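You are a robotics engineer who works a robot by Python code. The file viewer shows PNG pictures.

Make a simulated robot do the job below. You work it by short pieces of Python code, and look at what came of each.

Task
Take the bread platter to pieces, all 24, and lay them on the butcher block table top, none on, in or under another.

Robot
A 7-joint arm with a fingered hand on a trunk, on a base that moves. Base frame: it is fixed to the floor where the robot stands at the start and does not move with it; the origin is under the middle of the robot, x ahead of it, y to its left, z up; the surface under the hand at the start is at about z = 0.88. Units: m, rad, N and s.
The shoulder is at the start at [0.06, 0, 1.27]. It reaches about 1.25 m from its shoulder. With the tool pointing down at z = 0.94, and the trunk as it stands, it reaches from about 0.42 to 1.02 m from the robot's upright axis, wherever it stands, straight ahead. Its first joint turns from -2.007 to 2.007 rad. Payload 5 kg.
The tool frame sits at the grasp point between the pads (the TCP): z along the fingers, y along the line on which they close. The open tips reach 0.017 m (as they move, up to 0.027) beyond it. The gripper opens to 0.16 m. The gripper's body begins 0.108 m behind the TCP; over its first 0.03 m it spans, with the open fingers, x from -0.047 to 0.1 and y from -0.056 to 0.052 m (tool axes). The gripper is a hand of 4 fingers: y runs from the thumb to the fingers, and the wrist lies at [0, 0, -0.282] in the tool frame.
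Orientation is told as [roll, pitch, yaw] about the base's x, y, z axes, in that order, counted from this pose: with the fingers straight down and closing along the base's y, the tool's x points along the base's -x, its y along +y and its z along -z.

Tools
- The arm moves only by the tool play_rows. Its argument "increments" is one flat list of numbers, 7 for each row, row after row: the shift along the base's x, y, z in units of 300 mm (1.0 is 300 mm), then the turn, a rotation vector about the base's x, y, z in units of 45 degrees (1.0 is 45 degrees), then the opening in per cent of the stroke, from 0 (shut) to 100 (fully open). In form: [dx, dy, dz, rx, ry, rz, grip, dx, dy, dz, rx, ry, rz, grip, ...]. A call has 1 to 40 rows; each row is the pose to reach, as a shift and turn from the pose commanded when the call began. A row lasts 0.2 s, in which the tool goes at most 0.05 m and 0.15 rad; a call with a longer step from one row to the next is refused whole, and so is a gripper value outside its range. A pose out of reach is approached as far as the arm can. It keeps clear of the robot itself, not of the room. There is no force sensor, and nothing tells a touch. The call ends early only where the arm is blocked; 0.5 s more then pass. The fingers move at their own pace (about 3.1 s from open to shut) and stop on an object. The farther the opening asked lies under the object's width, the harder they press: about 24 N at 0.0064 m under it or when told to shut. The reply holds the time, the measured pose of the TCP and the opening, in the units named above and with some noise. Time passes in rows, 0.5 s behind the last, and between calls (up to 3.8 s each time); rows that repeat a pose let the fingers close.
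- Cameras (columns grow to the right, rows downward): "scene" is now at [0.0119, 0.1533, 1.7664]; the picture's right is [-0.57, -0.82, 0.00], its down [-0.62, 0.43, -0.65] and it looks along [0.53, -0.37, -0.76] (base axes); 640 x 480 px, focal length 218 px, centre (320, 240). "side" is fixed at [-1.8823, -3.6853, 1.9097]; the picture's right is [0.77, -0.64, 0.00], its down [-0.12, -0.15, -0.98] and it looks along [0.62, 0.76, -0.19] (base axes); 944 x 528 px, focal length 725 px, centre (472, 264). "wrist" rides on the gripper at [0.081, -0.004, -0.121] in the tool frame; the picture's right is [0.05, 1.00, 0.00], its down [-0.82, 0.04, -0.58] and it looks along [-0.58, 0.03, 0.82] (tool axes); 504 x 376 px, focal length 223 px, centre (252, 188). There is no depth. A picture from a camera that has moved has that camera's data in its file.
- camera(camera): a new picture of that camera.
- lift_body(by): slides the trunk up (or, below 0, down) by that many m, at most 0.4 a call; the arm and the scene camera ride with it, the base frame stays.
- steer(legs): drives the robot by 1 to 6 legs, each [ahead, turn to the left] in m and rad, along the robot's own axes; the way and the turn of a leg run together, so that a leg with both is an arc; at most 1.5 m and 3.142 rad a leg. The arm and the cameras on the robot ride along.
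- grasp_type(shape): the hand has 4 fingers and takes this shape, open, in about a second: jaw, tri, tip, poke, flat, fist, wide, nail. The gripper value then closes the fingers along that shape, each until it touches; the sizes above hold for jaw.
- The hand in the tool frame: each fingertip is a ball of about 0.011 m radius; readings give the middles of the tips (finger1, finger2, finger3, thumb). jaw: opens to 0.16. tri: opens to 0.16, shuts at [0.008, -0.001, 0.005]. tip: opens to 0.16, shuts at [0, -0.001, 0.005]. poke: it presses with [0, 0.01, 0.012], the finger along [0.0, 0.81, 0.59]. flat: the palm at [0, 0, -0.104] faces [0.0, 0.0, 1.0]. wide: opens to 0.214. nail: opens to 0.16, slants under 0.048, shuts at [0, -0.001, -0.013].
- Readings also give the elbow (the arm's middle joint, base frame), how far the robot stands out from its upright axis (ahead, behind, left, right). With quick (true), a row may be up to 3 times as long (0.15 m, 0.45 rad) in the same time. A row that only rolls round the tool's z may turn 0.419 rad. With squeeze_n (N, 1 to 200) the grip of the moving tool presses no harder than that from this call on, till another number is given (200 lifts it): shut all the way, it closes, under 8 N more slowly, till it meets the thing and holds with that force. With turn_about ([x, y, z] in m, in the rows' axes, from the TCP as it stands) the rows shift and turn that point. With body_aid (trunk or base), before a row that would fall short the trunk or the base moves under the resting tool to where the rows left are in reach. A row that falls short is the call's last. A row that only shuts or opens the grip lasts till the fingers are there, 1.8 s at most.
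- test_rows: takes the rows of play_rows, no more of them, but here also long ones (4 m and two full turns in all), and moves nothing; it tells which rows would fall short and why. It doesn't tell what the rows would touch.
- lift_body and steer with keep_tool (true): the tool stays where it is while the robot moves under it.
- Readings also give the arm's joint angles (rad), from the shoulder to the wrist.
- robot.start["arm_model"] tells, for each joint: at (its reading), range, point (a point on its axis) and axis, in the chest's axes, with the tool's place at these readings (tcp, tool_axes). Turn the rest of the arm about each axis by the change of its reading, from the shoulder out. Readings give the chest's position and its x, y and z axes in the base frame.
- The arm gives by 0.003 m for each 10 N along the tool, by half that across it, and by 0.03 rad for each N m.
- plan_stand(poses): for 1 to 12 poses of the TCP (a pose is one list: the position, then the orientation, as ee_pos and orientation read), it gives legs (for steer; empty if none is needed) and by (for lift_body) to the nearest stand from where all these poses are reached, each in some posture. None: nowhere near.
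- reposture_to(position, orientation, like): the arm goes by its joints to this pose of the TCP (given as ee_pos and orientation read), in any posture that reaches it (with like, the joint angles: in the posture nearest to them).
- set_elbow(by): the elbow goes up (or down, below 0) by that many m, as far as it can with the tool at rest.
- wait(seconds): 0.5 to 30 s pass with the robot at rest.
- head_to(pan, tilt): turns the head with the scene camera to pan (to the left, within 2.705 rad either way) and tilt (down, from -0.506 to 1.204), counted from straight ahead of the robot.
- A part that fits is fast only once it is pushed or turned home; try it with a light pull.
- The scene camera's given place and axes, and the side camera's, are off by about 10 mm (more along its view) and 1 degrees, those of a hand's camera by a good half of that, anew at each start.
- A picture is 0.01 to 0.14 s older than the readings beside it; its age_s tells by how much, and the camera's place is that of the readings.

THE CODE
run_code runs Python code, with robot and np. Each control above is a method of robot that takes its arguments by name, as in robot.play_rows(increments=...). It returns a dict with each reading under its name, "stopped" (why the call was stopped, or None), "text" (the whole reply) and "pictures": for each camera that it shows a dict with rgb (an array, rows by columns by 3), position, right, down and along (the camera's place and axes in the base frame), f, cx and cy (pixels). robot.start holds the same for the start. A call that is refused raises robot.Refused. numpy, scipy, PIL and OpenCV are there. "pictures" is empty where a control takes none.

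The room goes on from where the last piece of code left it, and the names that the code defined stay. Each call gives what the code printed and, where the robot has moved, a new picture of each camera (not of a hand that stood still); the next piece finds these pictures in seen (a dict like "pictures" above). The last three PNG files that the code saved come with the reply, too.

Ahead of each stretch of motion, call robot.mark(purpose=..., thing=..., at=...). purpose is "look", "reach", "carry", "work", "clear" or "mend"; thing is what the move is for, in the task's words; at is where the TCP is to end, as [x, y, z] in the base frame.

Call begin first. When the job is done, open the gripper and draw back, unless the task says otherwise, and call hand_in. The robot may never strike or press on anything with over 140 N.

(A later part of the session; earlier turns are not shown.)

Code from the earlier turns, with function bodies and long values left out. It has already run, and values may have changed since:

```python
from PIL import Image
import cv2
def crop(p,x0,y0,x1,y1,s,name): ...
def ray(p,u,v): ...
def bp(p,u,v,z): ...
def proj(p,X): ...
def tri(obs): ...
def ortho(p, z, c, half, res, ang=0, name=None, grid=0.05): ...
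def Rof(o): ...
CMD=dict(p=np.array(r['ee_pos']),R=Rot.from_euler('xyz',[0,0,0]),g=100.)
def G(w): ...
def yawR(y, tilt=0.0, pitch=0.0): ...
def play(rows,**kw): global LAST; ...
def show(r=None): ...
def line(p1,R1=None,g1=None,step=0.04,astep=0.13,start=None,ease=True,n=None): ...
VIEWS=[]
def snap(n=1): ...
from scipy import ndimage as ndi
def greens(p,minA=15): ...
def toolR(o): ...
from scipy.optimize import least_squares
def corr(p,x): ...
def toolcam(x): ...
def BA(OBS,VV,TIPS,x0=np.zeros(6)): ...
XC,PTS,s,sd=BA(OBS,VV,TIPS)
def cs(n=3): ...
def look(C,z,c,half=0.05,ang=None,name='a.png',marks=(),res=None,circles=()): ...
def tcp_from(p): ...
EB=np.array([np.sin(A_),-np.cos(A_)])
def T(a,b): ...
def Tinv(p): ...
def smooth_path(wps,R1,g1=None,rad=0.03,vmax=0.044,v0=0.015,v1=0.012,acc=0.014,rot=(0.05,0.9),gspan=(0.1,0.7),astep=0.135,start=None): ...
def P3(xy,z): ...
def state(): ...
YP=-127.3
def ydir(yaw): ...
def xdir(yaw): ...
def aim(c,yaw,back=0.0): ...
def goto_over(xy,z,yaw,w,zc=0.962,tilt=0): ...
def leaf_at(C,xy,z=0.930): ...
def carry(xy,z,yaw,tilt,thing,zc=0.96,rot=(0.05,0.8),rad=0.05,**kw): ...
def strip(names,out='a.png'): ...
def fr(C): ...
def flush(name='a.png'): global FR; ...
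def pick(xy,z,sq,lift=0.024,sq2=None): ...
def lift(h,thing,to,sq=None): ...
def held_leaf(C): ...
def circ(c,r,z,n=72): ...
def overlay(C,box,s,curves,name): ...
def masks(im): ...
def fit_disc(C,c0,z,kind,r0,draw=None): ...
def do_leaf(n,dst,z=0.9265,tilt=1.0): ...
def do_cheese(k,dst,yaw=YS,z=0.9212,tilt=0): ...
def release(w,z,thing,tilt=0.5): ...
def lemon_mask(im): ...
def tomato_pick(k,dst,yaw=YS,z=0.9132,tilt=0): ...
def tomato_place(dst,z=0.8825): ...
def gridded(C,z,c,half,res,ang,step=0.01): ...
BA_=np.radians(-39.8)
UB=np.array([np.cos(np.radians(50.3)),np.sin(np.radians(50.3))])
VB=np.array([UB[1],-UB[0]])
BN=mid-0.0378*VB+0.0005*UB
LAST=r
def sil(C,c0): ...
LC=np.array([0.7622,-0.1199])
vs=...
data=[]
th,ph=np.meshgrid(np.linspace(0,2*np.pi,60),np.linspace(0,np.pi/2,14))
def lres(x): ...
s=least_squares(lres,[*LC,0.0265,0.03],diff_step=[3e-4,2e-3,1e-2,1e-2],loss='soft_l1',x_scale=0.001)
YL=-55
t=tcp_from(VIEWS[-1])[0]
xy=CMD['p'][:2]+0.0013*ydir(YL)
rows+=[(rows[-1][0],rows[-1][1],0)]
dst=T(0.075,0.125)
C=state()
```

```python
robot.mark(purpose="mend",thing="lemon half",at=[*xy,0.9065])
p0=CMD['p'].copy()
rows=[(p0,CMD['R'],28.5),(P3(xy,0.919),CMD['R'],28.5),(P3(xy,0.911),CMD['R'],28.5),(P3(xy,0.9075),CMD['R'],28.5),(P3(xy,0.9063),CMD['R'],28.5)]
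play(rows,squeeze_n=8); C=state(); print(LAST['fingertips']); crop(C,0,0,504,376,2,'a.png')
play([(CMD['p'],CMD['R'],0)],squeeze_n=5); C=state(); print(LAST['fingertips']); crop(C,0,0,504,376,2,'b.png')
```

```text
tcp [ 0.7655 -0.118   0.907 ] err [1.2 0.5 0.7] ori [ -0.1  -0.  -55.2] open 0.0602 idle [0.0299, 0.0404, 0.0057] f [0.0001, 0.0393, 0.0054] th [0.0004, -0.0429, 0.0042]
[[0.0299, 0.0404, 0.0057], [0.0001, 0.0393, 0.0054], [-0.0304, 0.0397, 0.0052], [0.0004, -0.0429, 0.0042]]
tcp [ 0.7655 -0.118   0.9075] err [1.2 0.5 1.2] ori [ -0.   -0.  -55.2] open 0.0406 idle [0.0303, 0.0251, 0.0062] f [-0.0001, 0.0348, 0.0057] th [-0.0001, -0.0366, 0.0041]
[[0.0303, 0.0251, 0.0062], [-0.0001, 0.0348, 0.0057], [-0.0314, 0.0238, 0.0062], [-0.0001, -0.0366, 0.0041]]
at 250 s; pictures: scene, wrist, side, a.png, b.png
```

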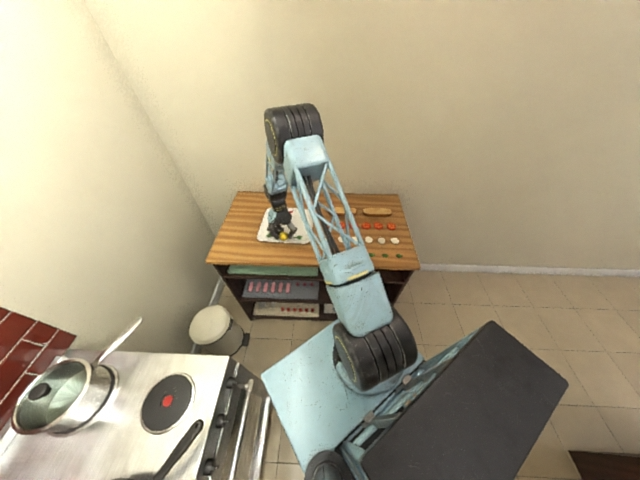

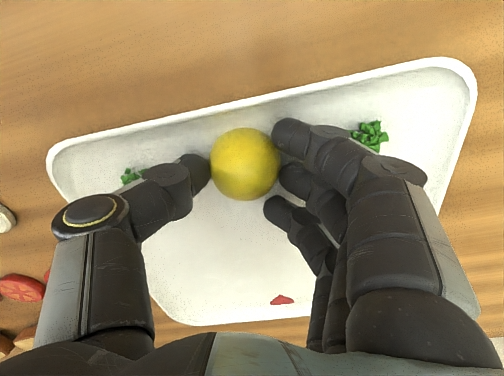

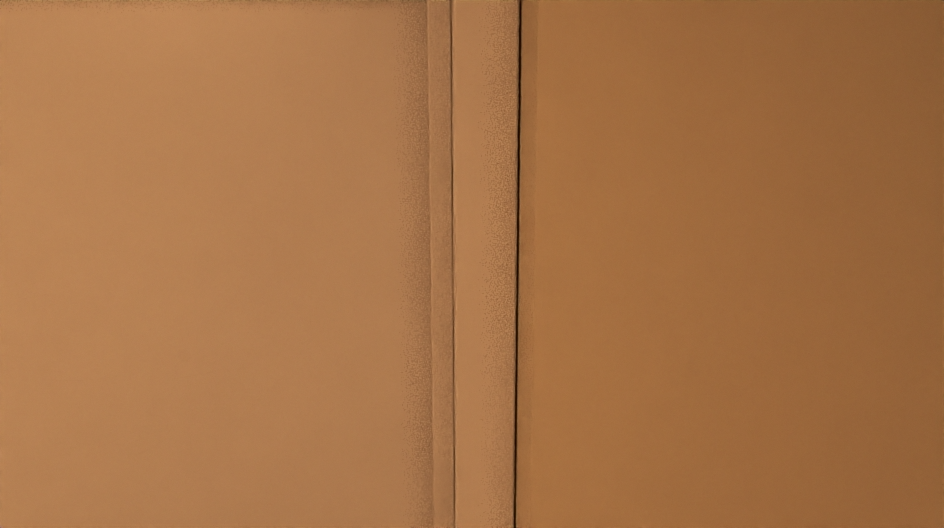

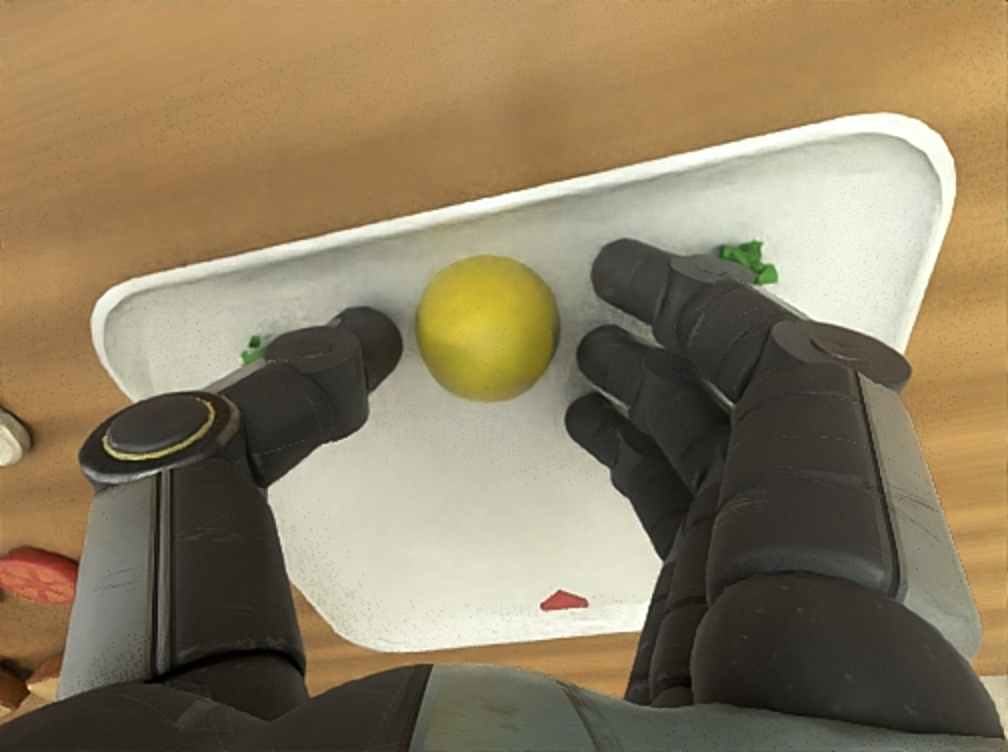

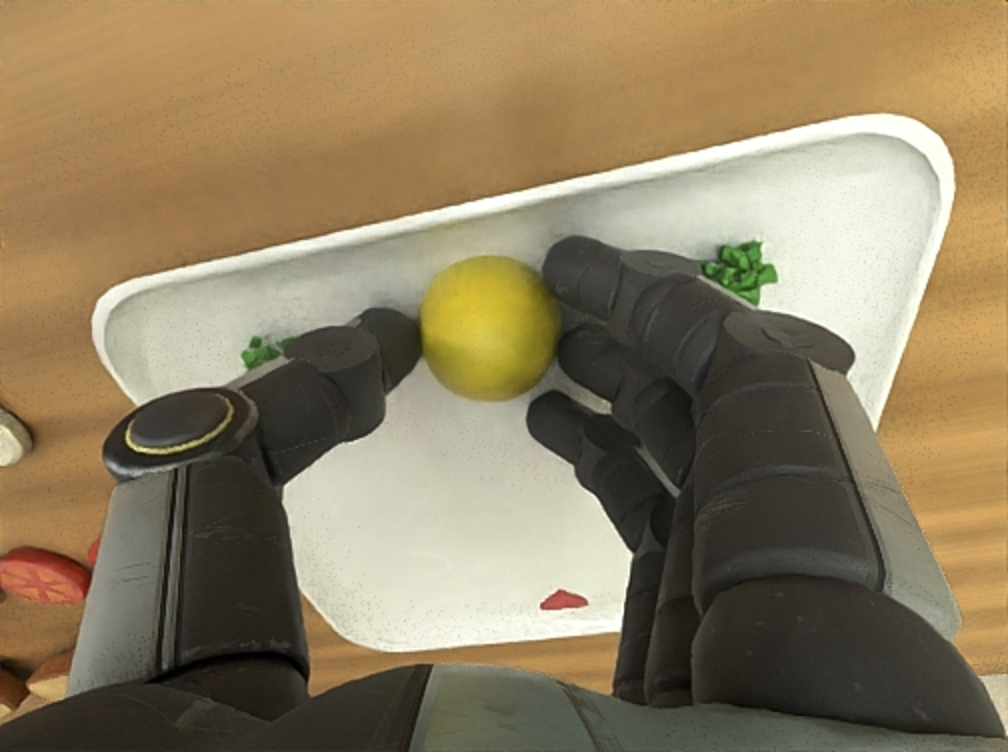

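```python
robot.mark(purpose="carry",thing="lemon half",at=[*dst,0.899])
play([(CMD['p']+[0,0,h],CMD['R'],0) for h in (0.002,0.008,0.016,0.024)]); C=state(); print(LAST['fingertips']); crop(C,0,0,504,376,2,'b.png')
```

```text
tcp [ 0.7658 -0.1198  0.9302] err [ 1.6 -1.3 -0.1] ori [ -0.   -0.1 -55.2] open 0.0271 idle [0.0298, 0.0162, 0.006] f [0.0001, 0.0296, 0.0054] th [0.0011, -0.0328, 0.0044]
[[0.0298, 0.0162, 0.006], [0.0001, 0.0296, 0.0054], [-0.0307, 0.0066, 0.0068], [0.0011, -0.0328, 0.0044]]
at 251 s; pictures: scene, wrist, side, b.png
```

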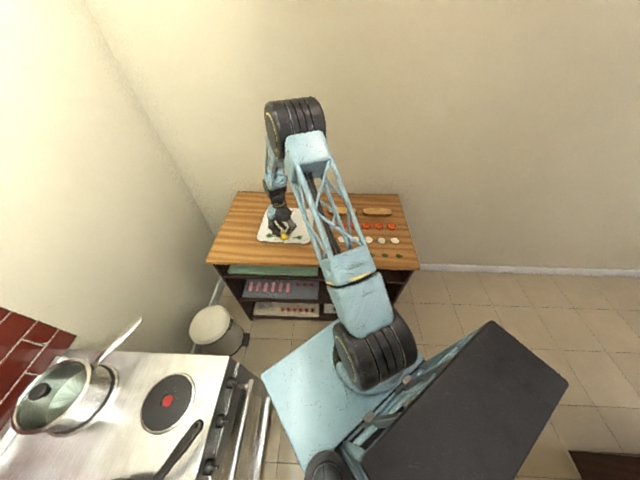

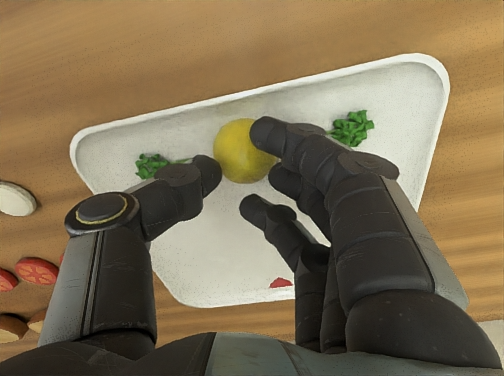

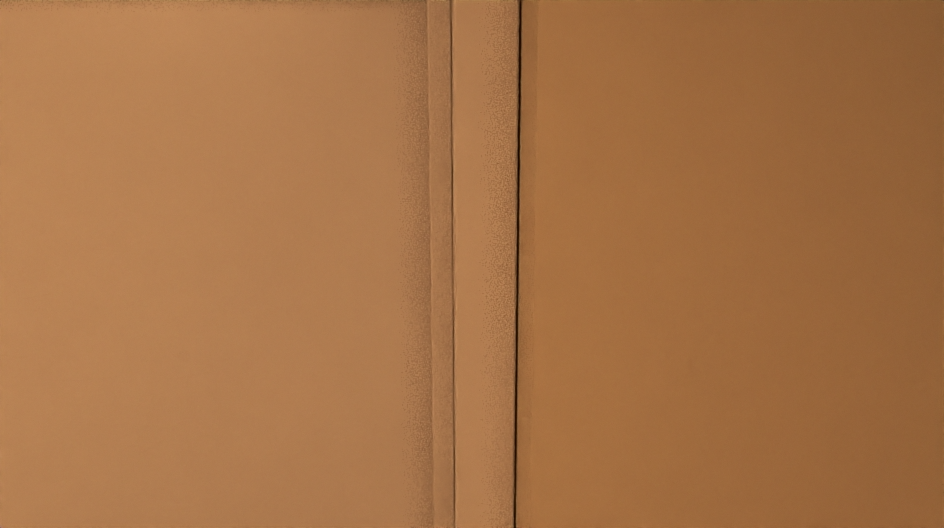

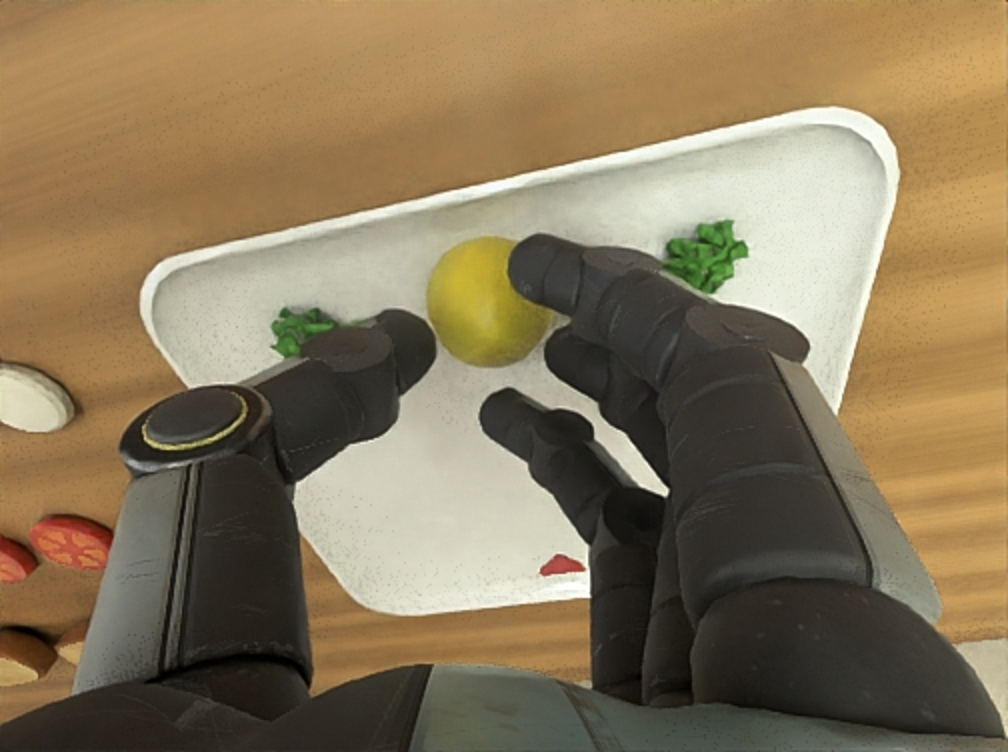

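```python
def lemon_mask(im):
    f=im.astype(float);R_,G_,B_=f[...,0],f[...,1],f[...,2]
    return (G_>0.72*R_)&(G_<1.05*R_)&(B_<0.58*G_)&(R_>90)
n_=len(VIEWS); print([(i,np.round(VIEWS[i]['ee'],4),VIEWS[i]['open']) for i in range(n_-7,n_)])
def dome(x): return np.stack([x[0]+x[2]*np.cos(ph)*np.cos(th),x[1]+x[2]*np.cos(ph)*np.sin(th),0.8855+x[3]*np.sin(ph)],-1).reshape(-1,3)
for vs in ([n_-6],[n_-5],[n_-3],[n_-6,n_-5,n_-3,3,7,36,71]):
    data=[]
    for i in vs:
        Cc=corr(VIEWS[i],XC); s_=sil(Cc,LC); data.append((Cc,s_[(s_[:,0]>3)&(s_[:,1]>3)]))
    s=least_squares(lambda x:np.r_[lres(x),(x[3]-0.033)/0.001],[*LC,0.0265,0.033],diff_step=[3e-4,2e-3,1e-2,1e-2],loss='soft_l1',x_scale=0.001); print(vs,s.x,np.median(np.abs(s.fun)))
    t=tcp_from(VIEWS[vs[0]])[0]; print('   lemon rel tcp (away,y)',(s.x[:2]-t[:2])@xdir(YL),(s.x[:2]-t[:2])@ydir(YL))
ims=[]
for i in (n_-3,36,71,n_-1):
    Cc=corr(VIEWS[i],XC); u,v=proj(Cc,[*s.x[:2],0.9]); x0=int(max(u-55,0));y0=int(max(v-55,0))
    im=np.array(Image.fromarray(Cc['rgb'][y0:y0+110,x0:x0+110]).resize((550,550),Image.BICUBIC))
    h=cv2.convexHull(((proj(Cc,dome(s.x))-[x0,y0])*5).astype(np.int32)); cv2.polylines(im,[h],True,(0,0,255),1); ims.append(im)
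Image.fromarray(np.vstack([np.hstack(ims[:2]),np.hstack(ims[2:])])).save('a.png')
```

```text
[(118, array([ 0.7621, -0.1196,  0.9445]), 0.0689), (119, array([ 0.7621, -0.1196,  0.9445]), 0.0689), (120, array([ 0.766 , -0.1195,  0.9053]), 0.0574), (121, array([ 0.7655, -0.119 ,  0.9268]), 0.0252), (122, array([ 0.7658, -0.1171,  0.9069]), 0.0602), (123, array([ 0.7657, -0.1171,  0.9074]), 0.0406), (124, array([ 0.7637, -0.119 ,  0.9305]), 0.0271)]
[119] [ 0.7632 -0.1178  0.0255  0.0316] 0.21861505081669216
   lemon rel tcp (away,y) -0.0009131938372406674 0.00015724107762849138
[120] [ 0.7633 -0.1198  0.0256  0.0324] 0.3272063419076326
   lemon rel tcp (away,y) -0.0016051358205247679 -0.002015129555989787
[122] [ 0.7625 -0.1191  0.0255  0.0326] 0.34792072105080674
   lemon rel tcp (away,y) -0.000851882265874776 -0.003091374682985938
[119, 120, 122, 3, 7, 36, 71] [ 0.7621 -0.118   0.025   0.0355] 0.7997940257615882
   lemon rel tcp (away,y) -0.0014120105336900403 -0.0008554286027352316
at 251 s; pictures: a.png
```

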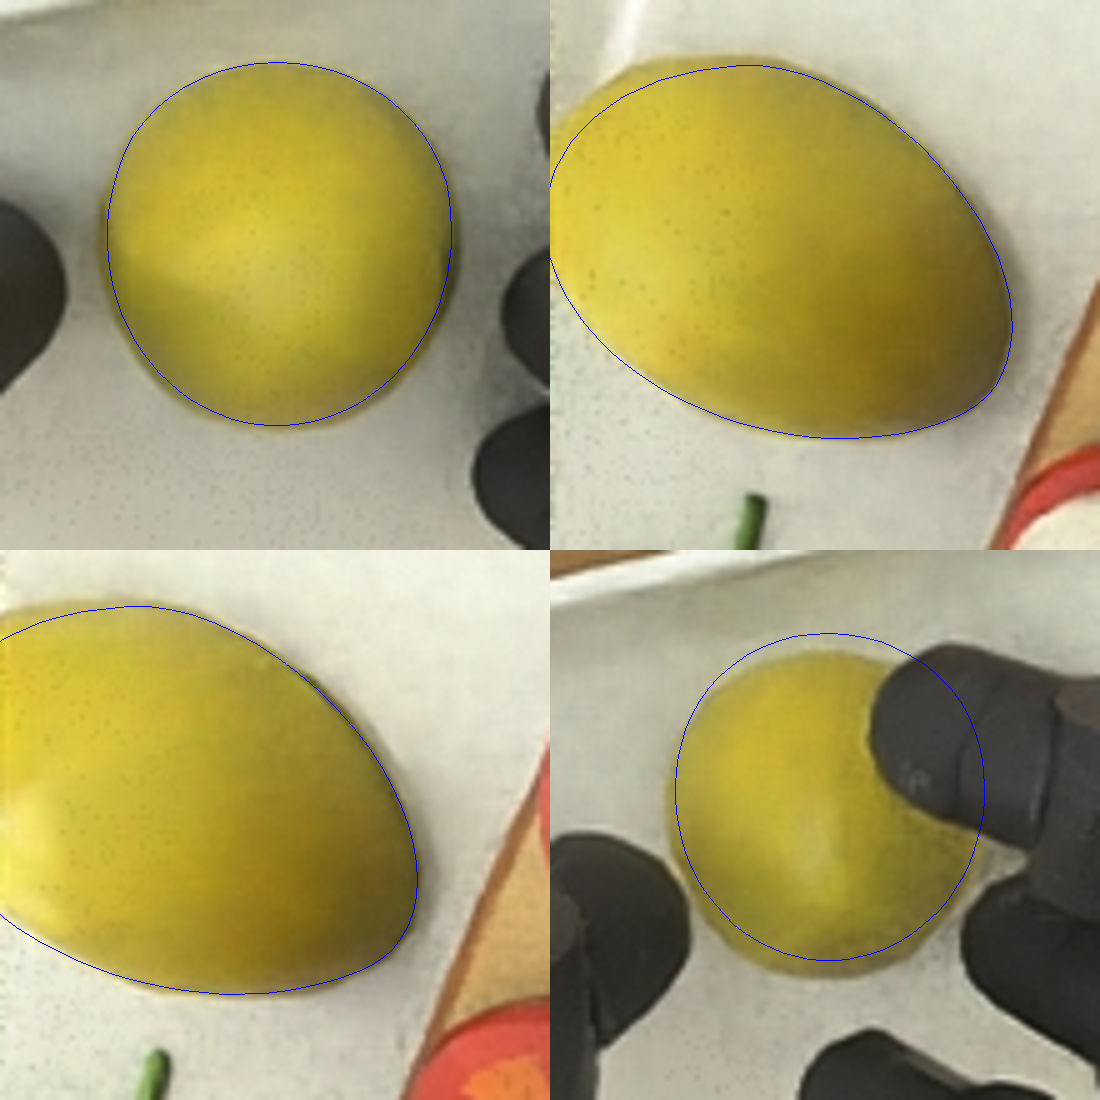

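```python
robot.mark(purpose="mend",thing="lemon half",at=[*xy,0.906])
p0=CMD['p'].copy(); xy=p0[:2]+0.001*xdir(YL)-0.001*ydir(YL)
rows=[(p0,CMD['R'],28.5),(P3(xy,0.920),CMD['R'],28.5),(P3(xy,0.911),CMD['R'],28.5),(P3(xy,0.907),CMD['R'],28.5),(P3(xy,0.9057),CMD['R'],28.5)]
rows+=[(P3(xy,0.9057),CMD['R'],0)]
play(rows,squeeze_n=8); C=state(); print(LAST['time'],LAST['fingertips'])
for k in range(3):
    prev=np.array(LAST['fingertips'])
    LAST=robot.wait(seconds=0.6); print(LAST['time'],LAST['opening'],LAST['fingertips'])
    if np.abs(np.array(LAST['fingertips'])-prev).max()<0.0015: break
C=state(); crop(C,0,0,504,376,2,'a.png')
```

```text
tcp [ 0.7643 -0.1188  0.9059] err [0.3 1.  0.2] ori [ -0.2  -0.1 -55.2] open 0.043 idle [0.0297, 0.0315, 0.006] f [0.0003, 0.0342, 0.0061] th [-0.0002, -0.0356, 0.005]
254.7 [[0.0297, 0.0315, 0.006], [0.0003, 0.0342, 0.0061], [-0.0299, 0.0312, 0.0057], [-0.0002, -0.0356, 0.005]]
255.3 0.0385 [[0.0293, 0.0231, 0.0062], [0.0002, 0.0344, 0.0053], [-0.0301, 0.0219, 0.0065], [-0.0002, -0.0356, 0.005]]
255.9 0.0354 [[0.0296, 0.0216, 0.0057], [0.0003, 0.036, 0.0062], [-0.0301, 0.0148, 0.006], [0.0003, -0.0361, 0.0038]]
256.5 0.0346 [[0.0296, 0.0216, 0.0057], [0.0002, 0.0346, 0.0064], [-0.0297, 0.0104, 0.0058], [0.0008, -0.0344, 0.0037]]
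tcp [ 0.7642 -0.1188  0.9054] err [ 0.2  1.  -0.3] ori [ -0.2  -0.1 -55.2] open 0.0346 idle [0.0296, 0.0216, 0.0057] f [0.0002, 0.0346, 0.0064] th [0.0008, -0.0344, 0.0037]
at 257 s; pictures: scene, wrist, side, a.png
```

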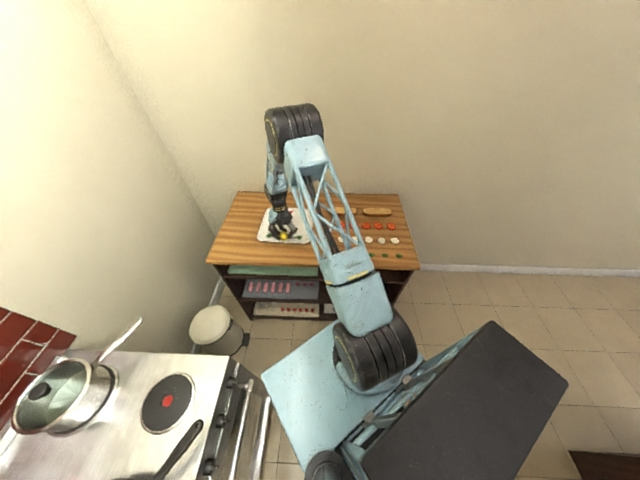

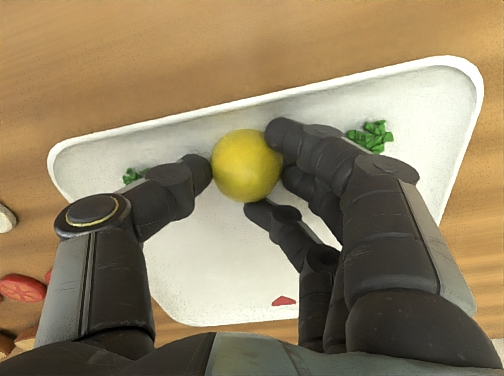

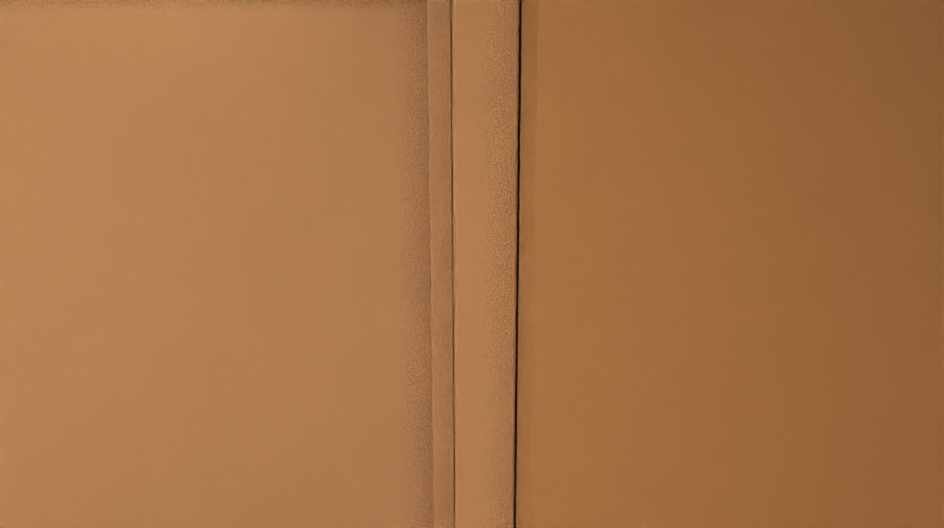

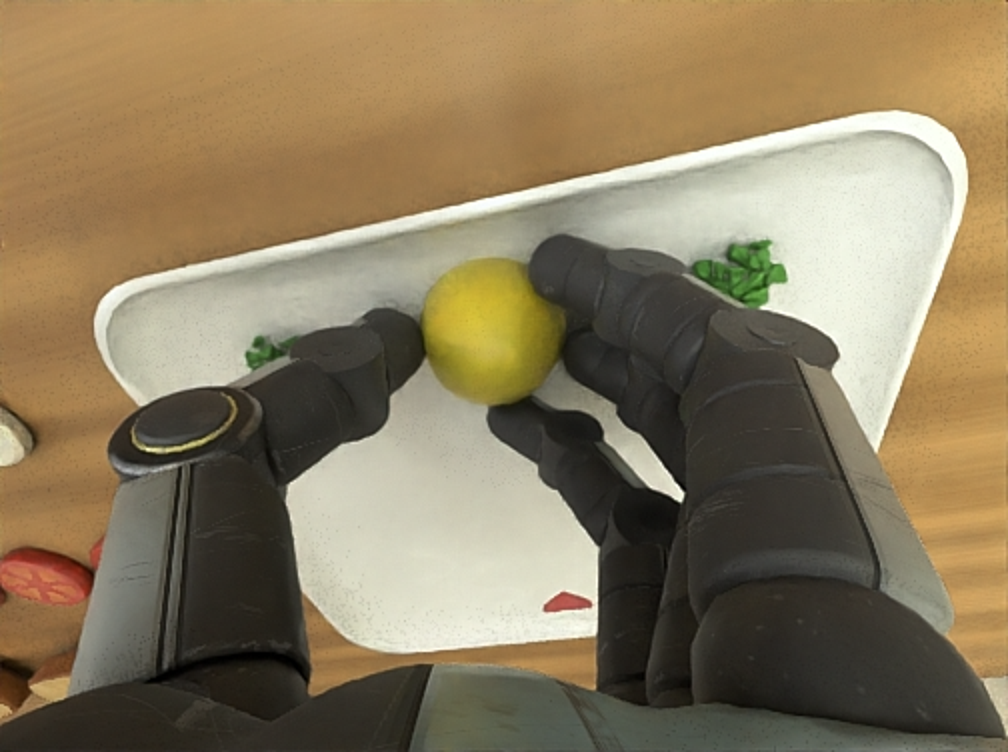

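```python
LAST=robot.wait(seconds=0.6); print(LAST['time'],LAST['opening'],LAST['fingertips'])
robot.mark(purpose="carry",thing="lemon half",at=[*dst,0.899])
play([(CMD['p']+[0,0,h],CMD['R'],0) for h in (0.001,0.003,0.007,0.012)]); C=state(); print(LAST['fingertips']); crop(C,0,0,504,376,2,'b.png')
```

```text
257.1 0.0316 [[0.0302, 0.0198, 0.0072], [0.0002, 0.0346, 0.0064], [-0.03, 0.0062, 0.0055], [0.0005, -0.0337, 0.0041]]
tcp [ 0.7651 -0.1178  0.9185] err [1.1 2.1 0.8] ori [ -0.   -0.2 -55.2] open 0.0316 idle [0.0302, 0.0198, 0.0072] f [0.0002, 0.0346, 0.0064] th [0.0005, -0.0337, 0.0041]
[[0.0302, 0.0198, 0.0072], [0.0002, 0.0346, 0.0064], [-0.0301, 0.0089, 0.0053], [0.0005, -0.0337, 0.0041]]
at 258 s; pictures: scene, wrist, side, b.png
```

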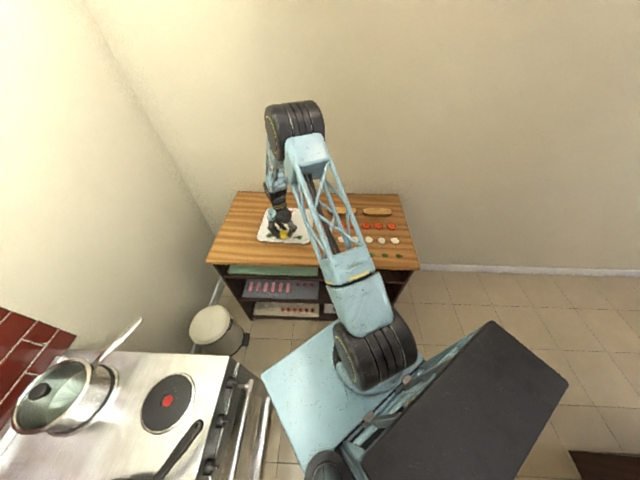

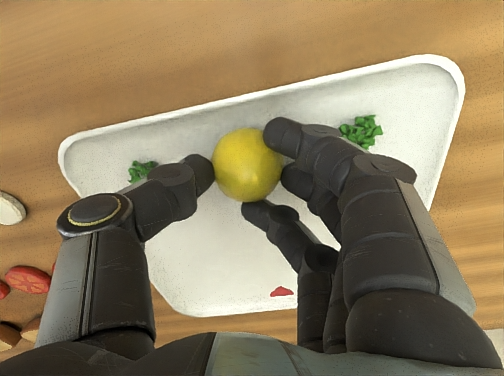

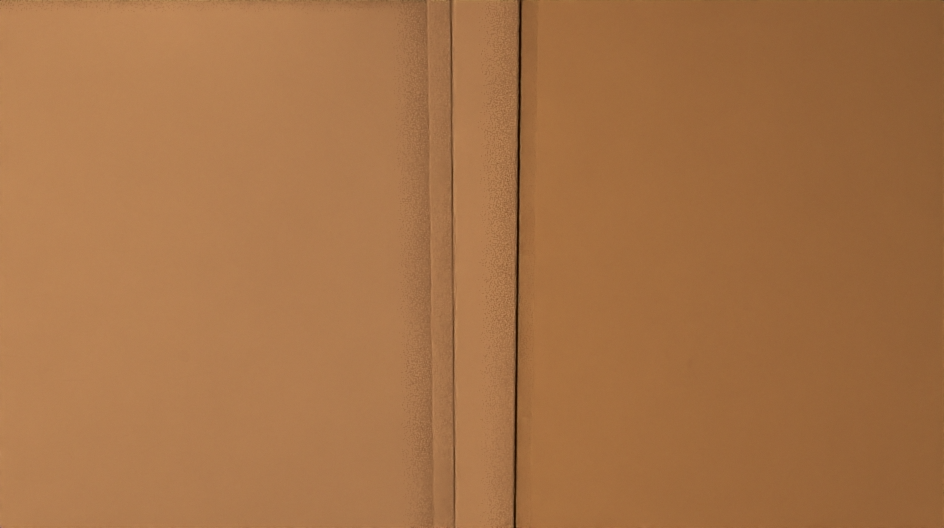

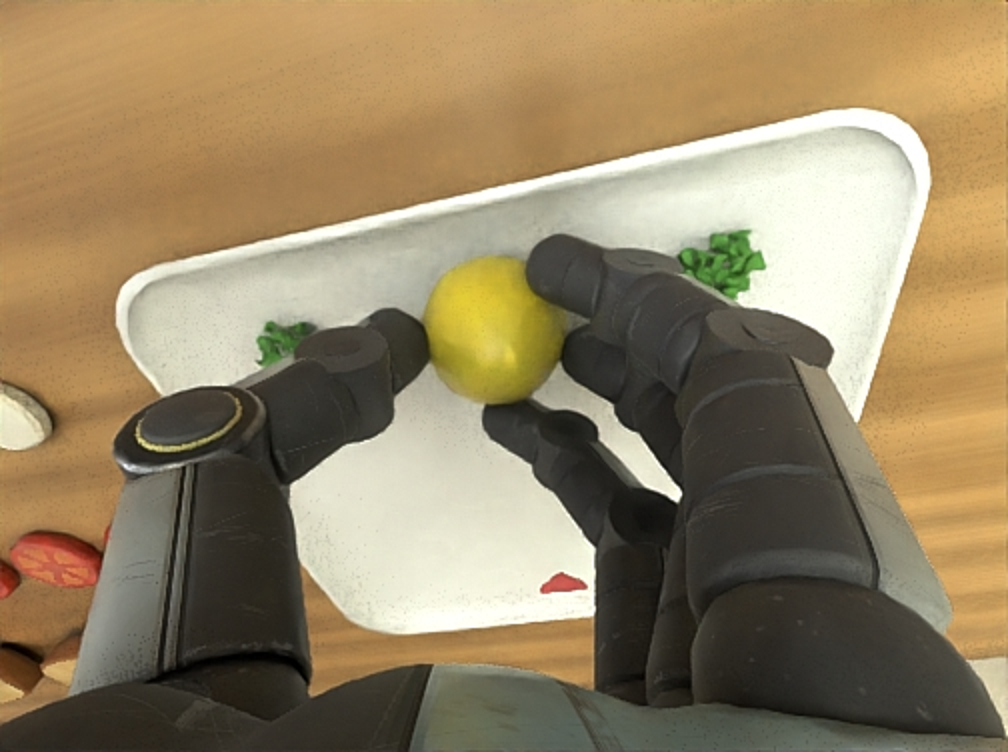

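```python
rows=smooth_path([P3(CMD['p'],0.936),P3(dst,0.936),P3(dst,0.8985)],CMD['R'],rad=0.025,vmax=0.03,v0=0.006,v1=0.003,acc=0.007); print(len(rows))
play(rows); C=state(); print(LAST['fingertips']); crop(C,0,0,504,376,2,'b.png')
```

```text
13
tcp [0.8323 0.1235 0.8991] err [ 2.4 -0.6  0.6] ori [  0.3   0.1 -54.9] open 0.0315 idle [0.0302, 0.0198, 0.0072] f [0.0006, 0.0335, 0.0063] th [0.0005, -0.0337, 0.0041]
[[0.0302, 0.0198, 0.0072], [0.0006, 0.0335, 0.0063], [-0.0298, 0.0091, 0.0061], [0.0005, -0.0337, 0.0041]]
at 261 s; pictures: scene, wrist, side, b.png
```

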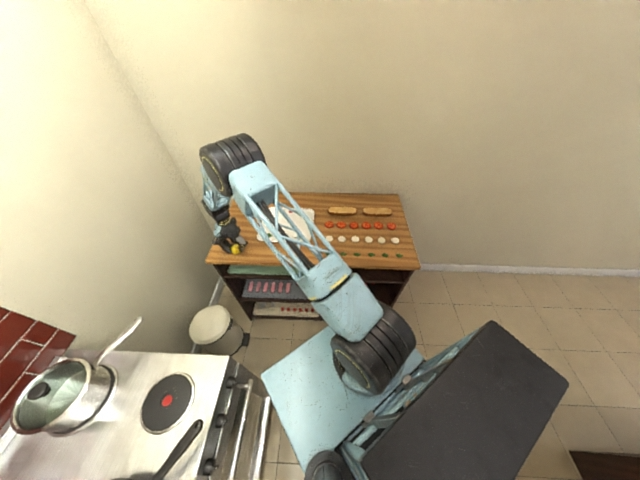

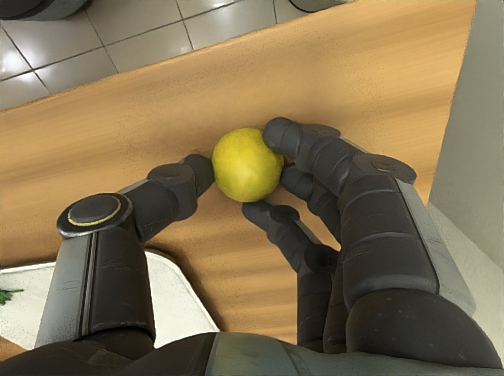

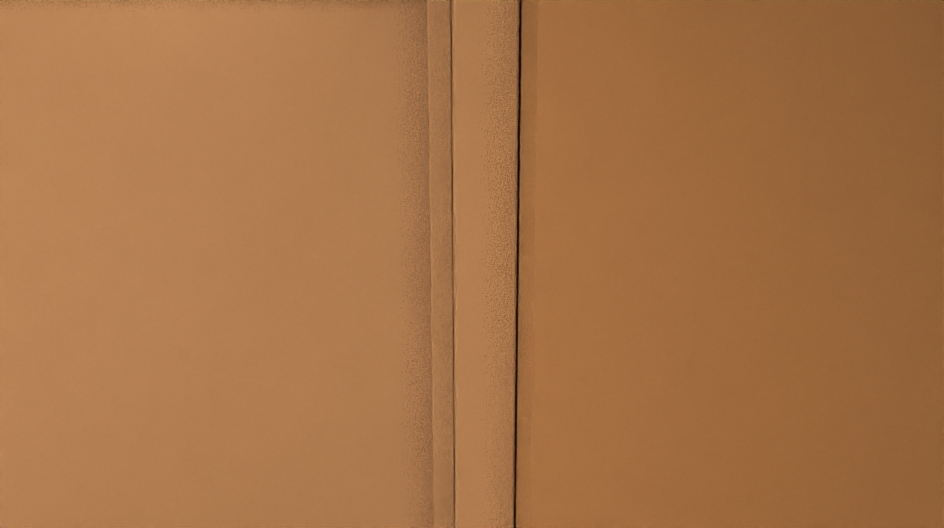

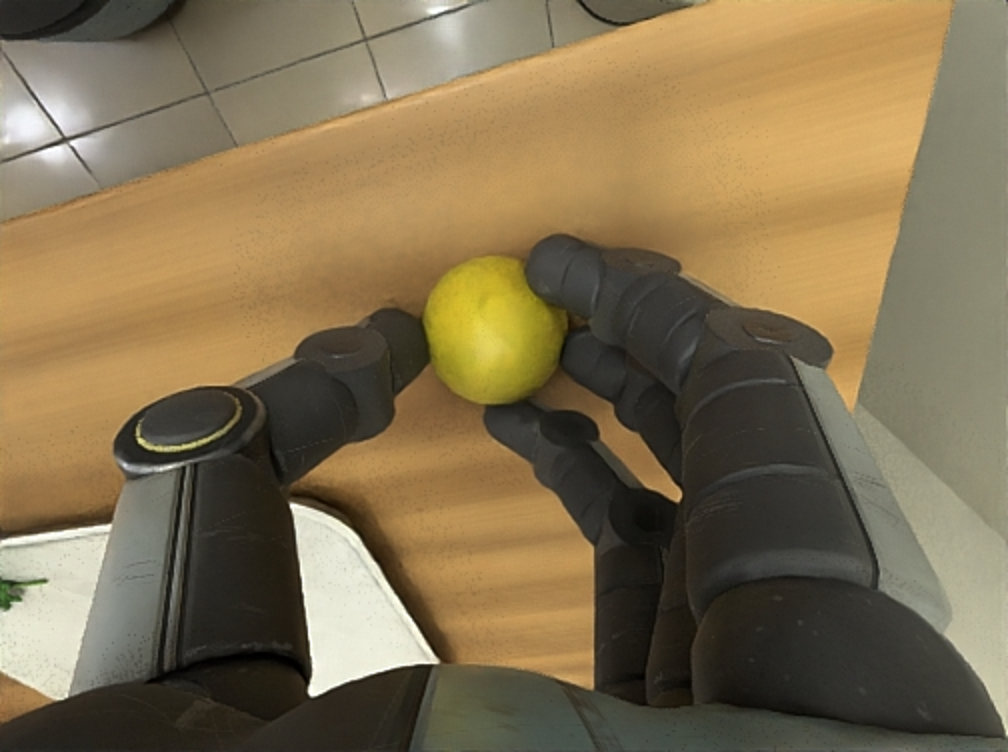

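```python
robot.mark(purpose="clear",thing="lemon half",at=[*dst,0.96])
play([(CMD['p'],CMD['R'],33)]); C=state(); print(LAST['fingertips'])
PL=BN+0.083*UB-0.068*VB; PR=BN-0.083*UB-0.068*VB; print(PL,PR)
iw=[i for i,V in enumerate(VIEWS) if abs(np.degrees(V['ori'][2])+39.7)<1 and V['ee'][0]>0.8]; print(iw)
Image.fromarray(np.vstack([np.hstack([gridded(corr(VIEWS[i],XC),0.8855,PR,0.07,0.0003,BA_) for i in row]) for row in ((iw[1],2,3),(36,66,119))])).save('a.png')
Image.fromarray(np.vstack([np.hstack([gridded(corr(VIEWS[i],XC),0.8855,PL,0.07,0.0003,BA_) for i in row]) for row in ((iw[1],0,3),(120,121,124))])).save('b.png')
```

```text
tcp [0.8322 0.1239 0.8993] err [ 2.3 -0.2  0.8] ori [  0.5   0.1 -54.7] open 0.0715 idle [0.0298, 0.0461, 0.0069] f [-0.0005, 0.0476, 0.0053] th [-0.0003, -0.0485, 0.0036]
[[0.0298, 0.0461, 0.0069], [-0.0005, 0.0476, 0.0053], [-0.0292, 0.0452, 0.0067], [-0.0003, -0.0485, 0.0036]]
[ 0.8166 -0.0549] [ 0.7105 -0.1826]
[104, 105, 106, 107, 108, 109]
at 264 s; pictures: scene, wrist, side, a.png, b.png
```

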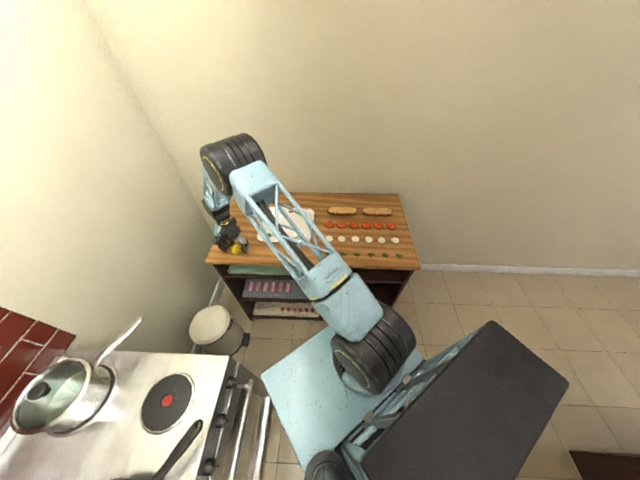

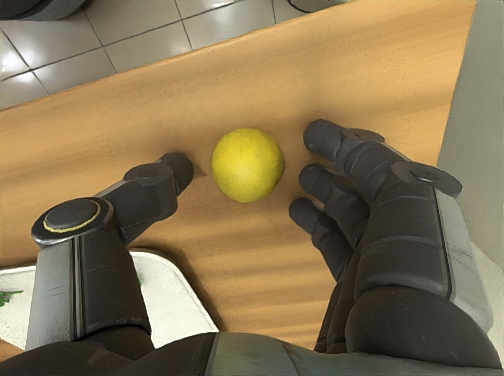

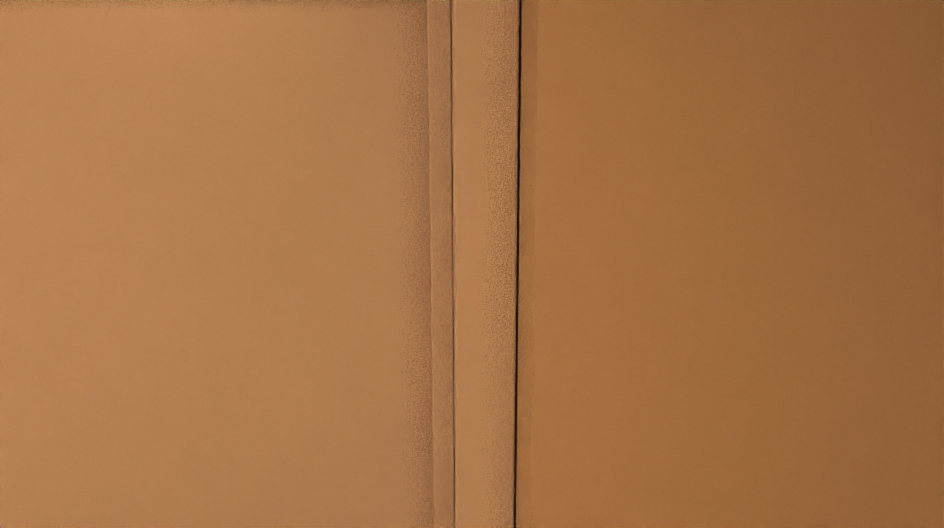

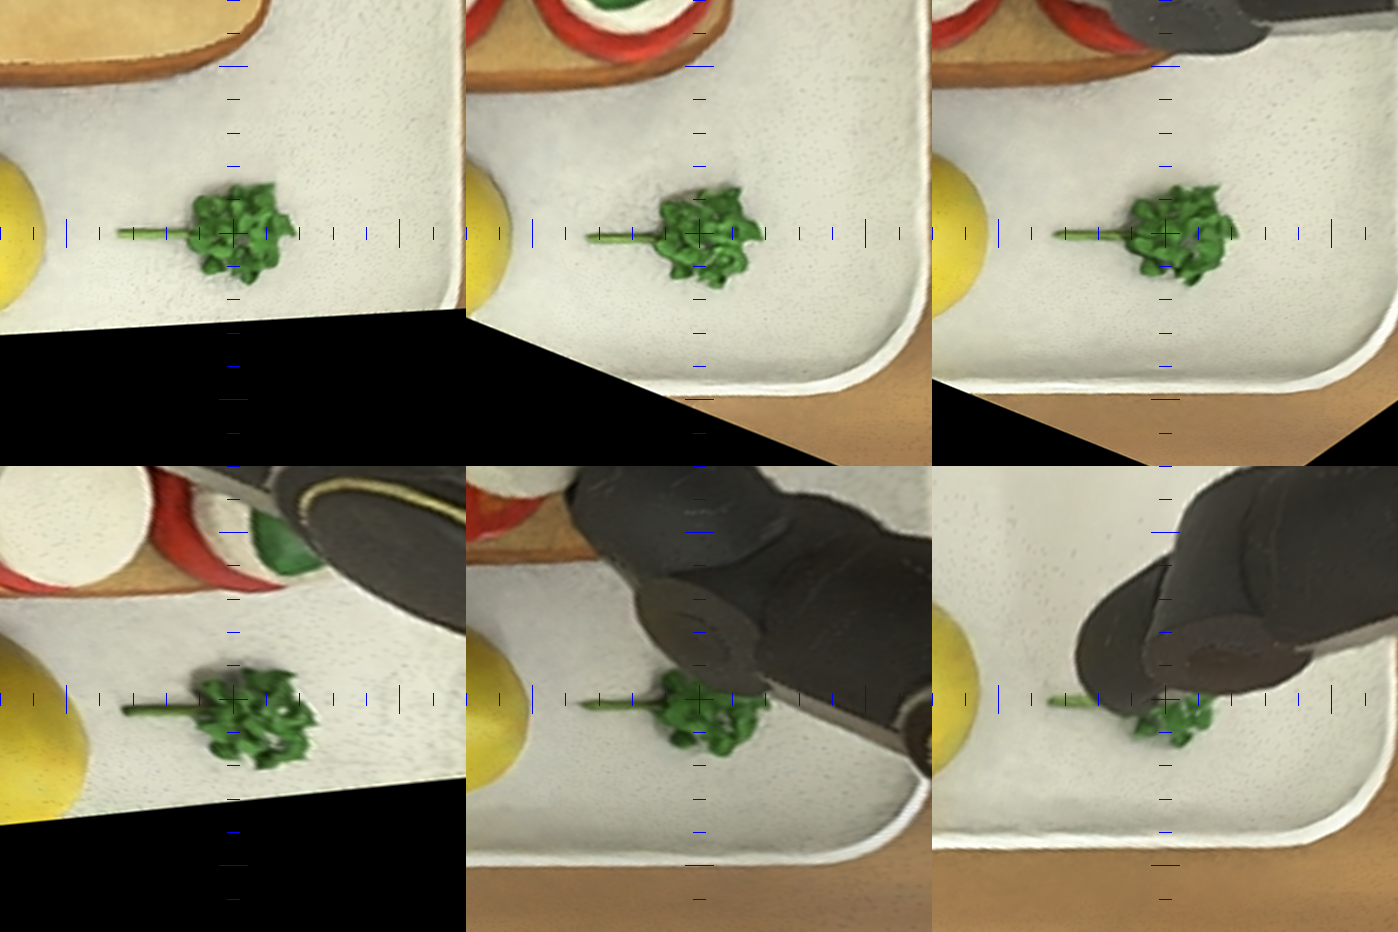

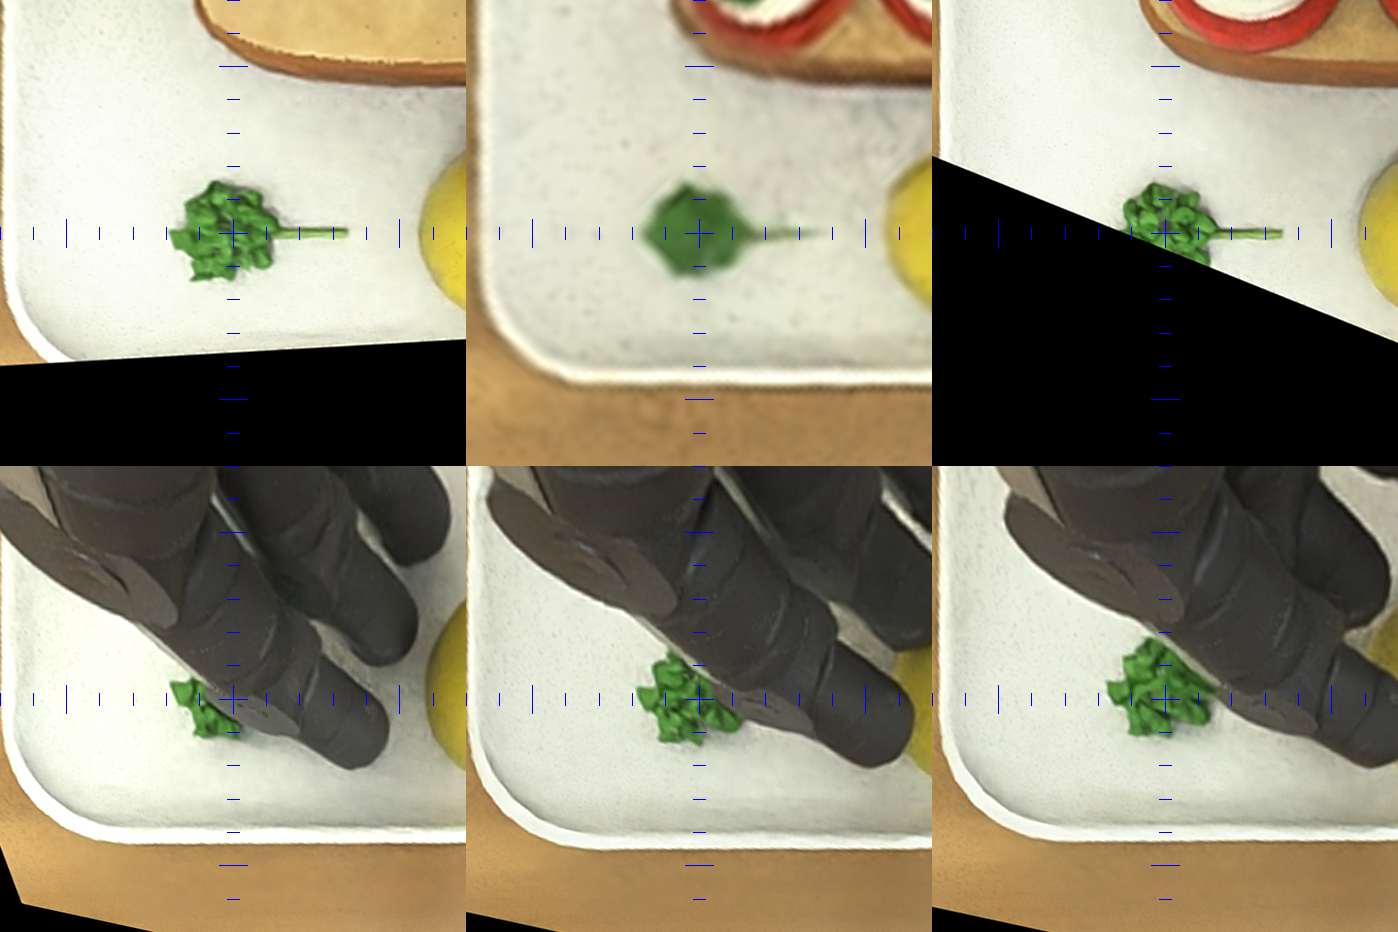

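```python
PL=PL+0.0005*UB; PR=PR-0.0005*UB
play(smooth_path([P3(CMD['p']+np.r_[0.006*EB,0],0.955)],CMD['R'],55,v0=0.012,v1=0.012,gspan=(0.1,1)))
LAST=robot.grasp_type(shape='nail'); CMD['g']=100.
YLp=-5
xy=aim(PL,YLp)
robot.mark(purpose="reach",thing="parsley sprig",at=[*xy,0.887])
rows=smooth_path([P3(xy,0.955),P3(xy,0.912)],yawR(YLp),G(0.035),rad=0.04,vmax=0.024,rot=(0.0,0.9),gspan=(0,0.6),v1=0.006,acc=0.006); print(len(rows))
play(rows,squeeze_n=8); C=state()
C=cs(3); t=tcp_from(VIEWS[-1])[0]
look(C,0.890,PL,half=0.07,marks=[t],circles=[(PL,0.015)],name='b.png');
```

```text
11
tcp [ 0.8157 -0.0541  0.9134] err [-1.3 -0.8  1.4] ori [ 0.2  0.1 -4.9] open 0.0423 idle [0.0302, 0.124, -0.0139] f [-0.0003, 0.0272, -0.0138] th [-0.0002, -0.0338, -0.011]
at 269 s; pictures: scene, wrist, side, b.png
```

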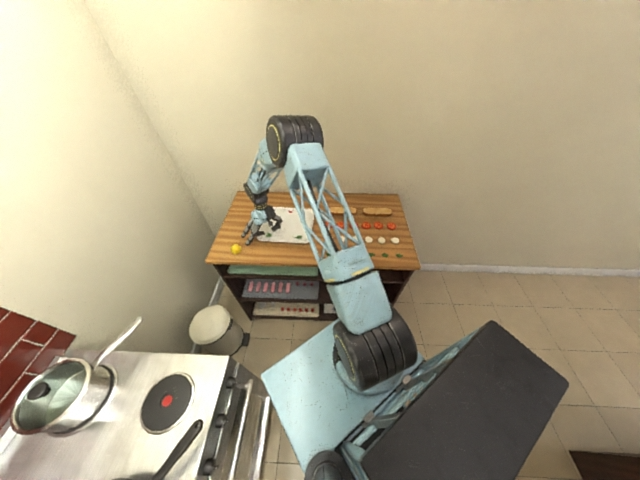

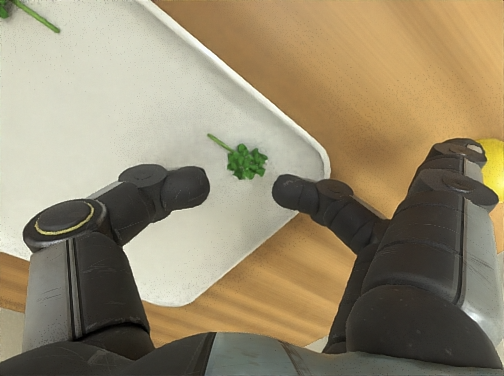

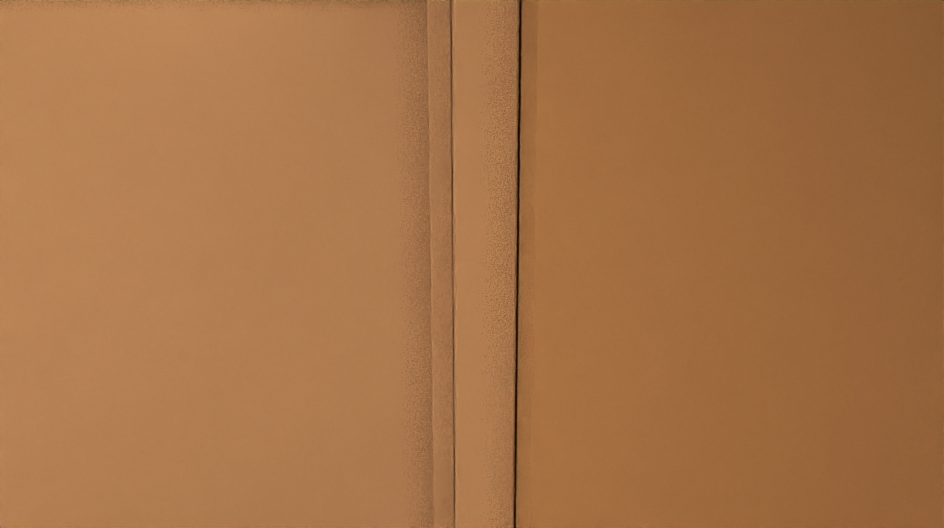

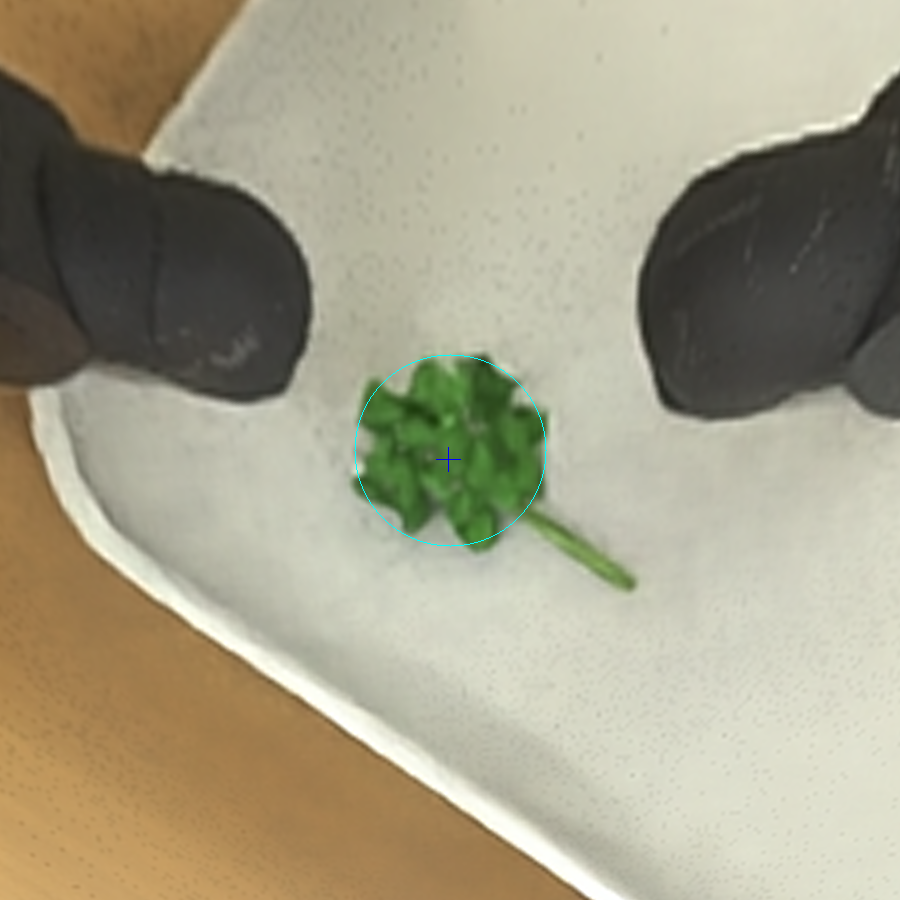

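```python
d=aim(PL,YLp)-t[:2]; print(d)
xy=CMD['p'][:2]+d*0.7
rows=smooth_path([P3(xy,0.8865)],CMD['R'],v0=0.010,v1=0.002,acc=0.005)
rows+=[(rows[-1][0],rows[-1][1],0)]*2
play(rows,squeeze_n=3); C=state(); crop(C,110,110,400,250,4,'a.png')
```

```text
[0.0015 0.0007]
tcp [ 0.8177 -0.0506  0.8871] err [-0.4  2.2  0.6] ori [ 0.1 -0.  -5. ] open 0.0262 idle [0.0302, 0.1191, -0.0095] f [-0.0005, 0.0233, -0.0113] th [-0.0001, -0.0276, -0.0152]
at 271 s; pictures: scene, wrist, side, a.png
```

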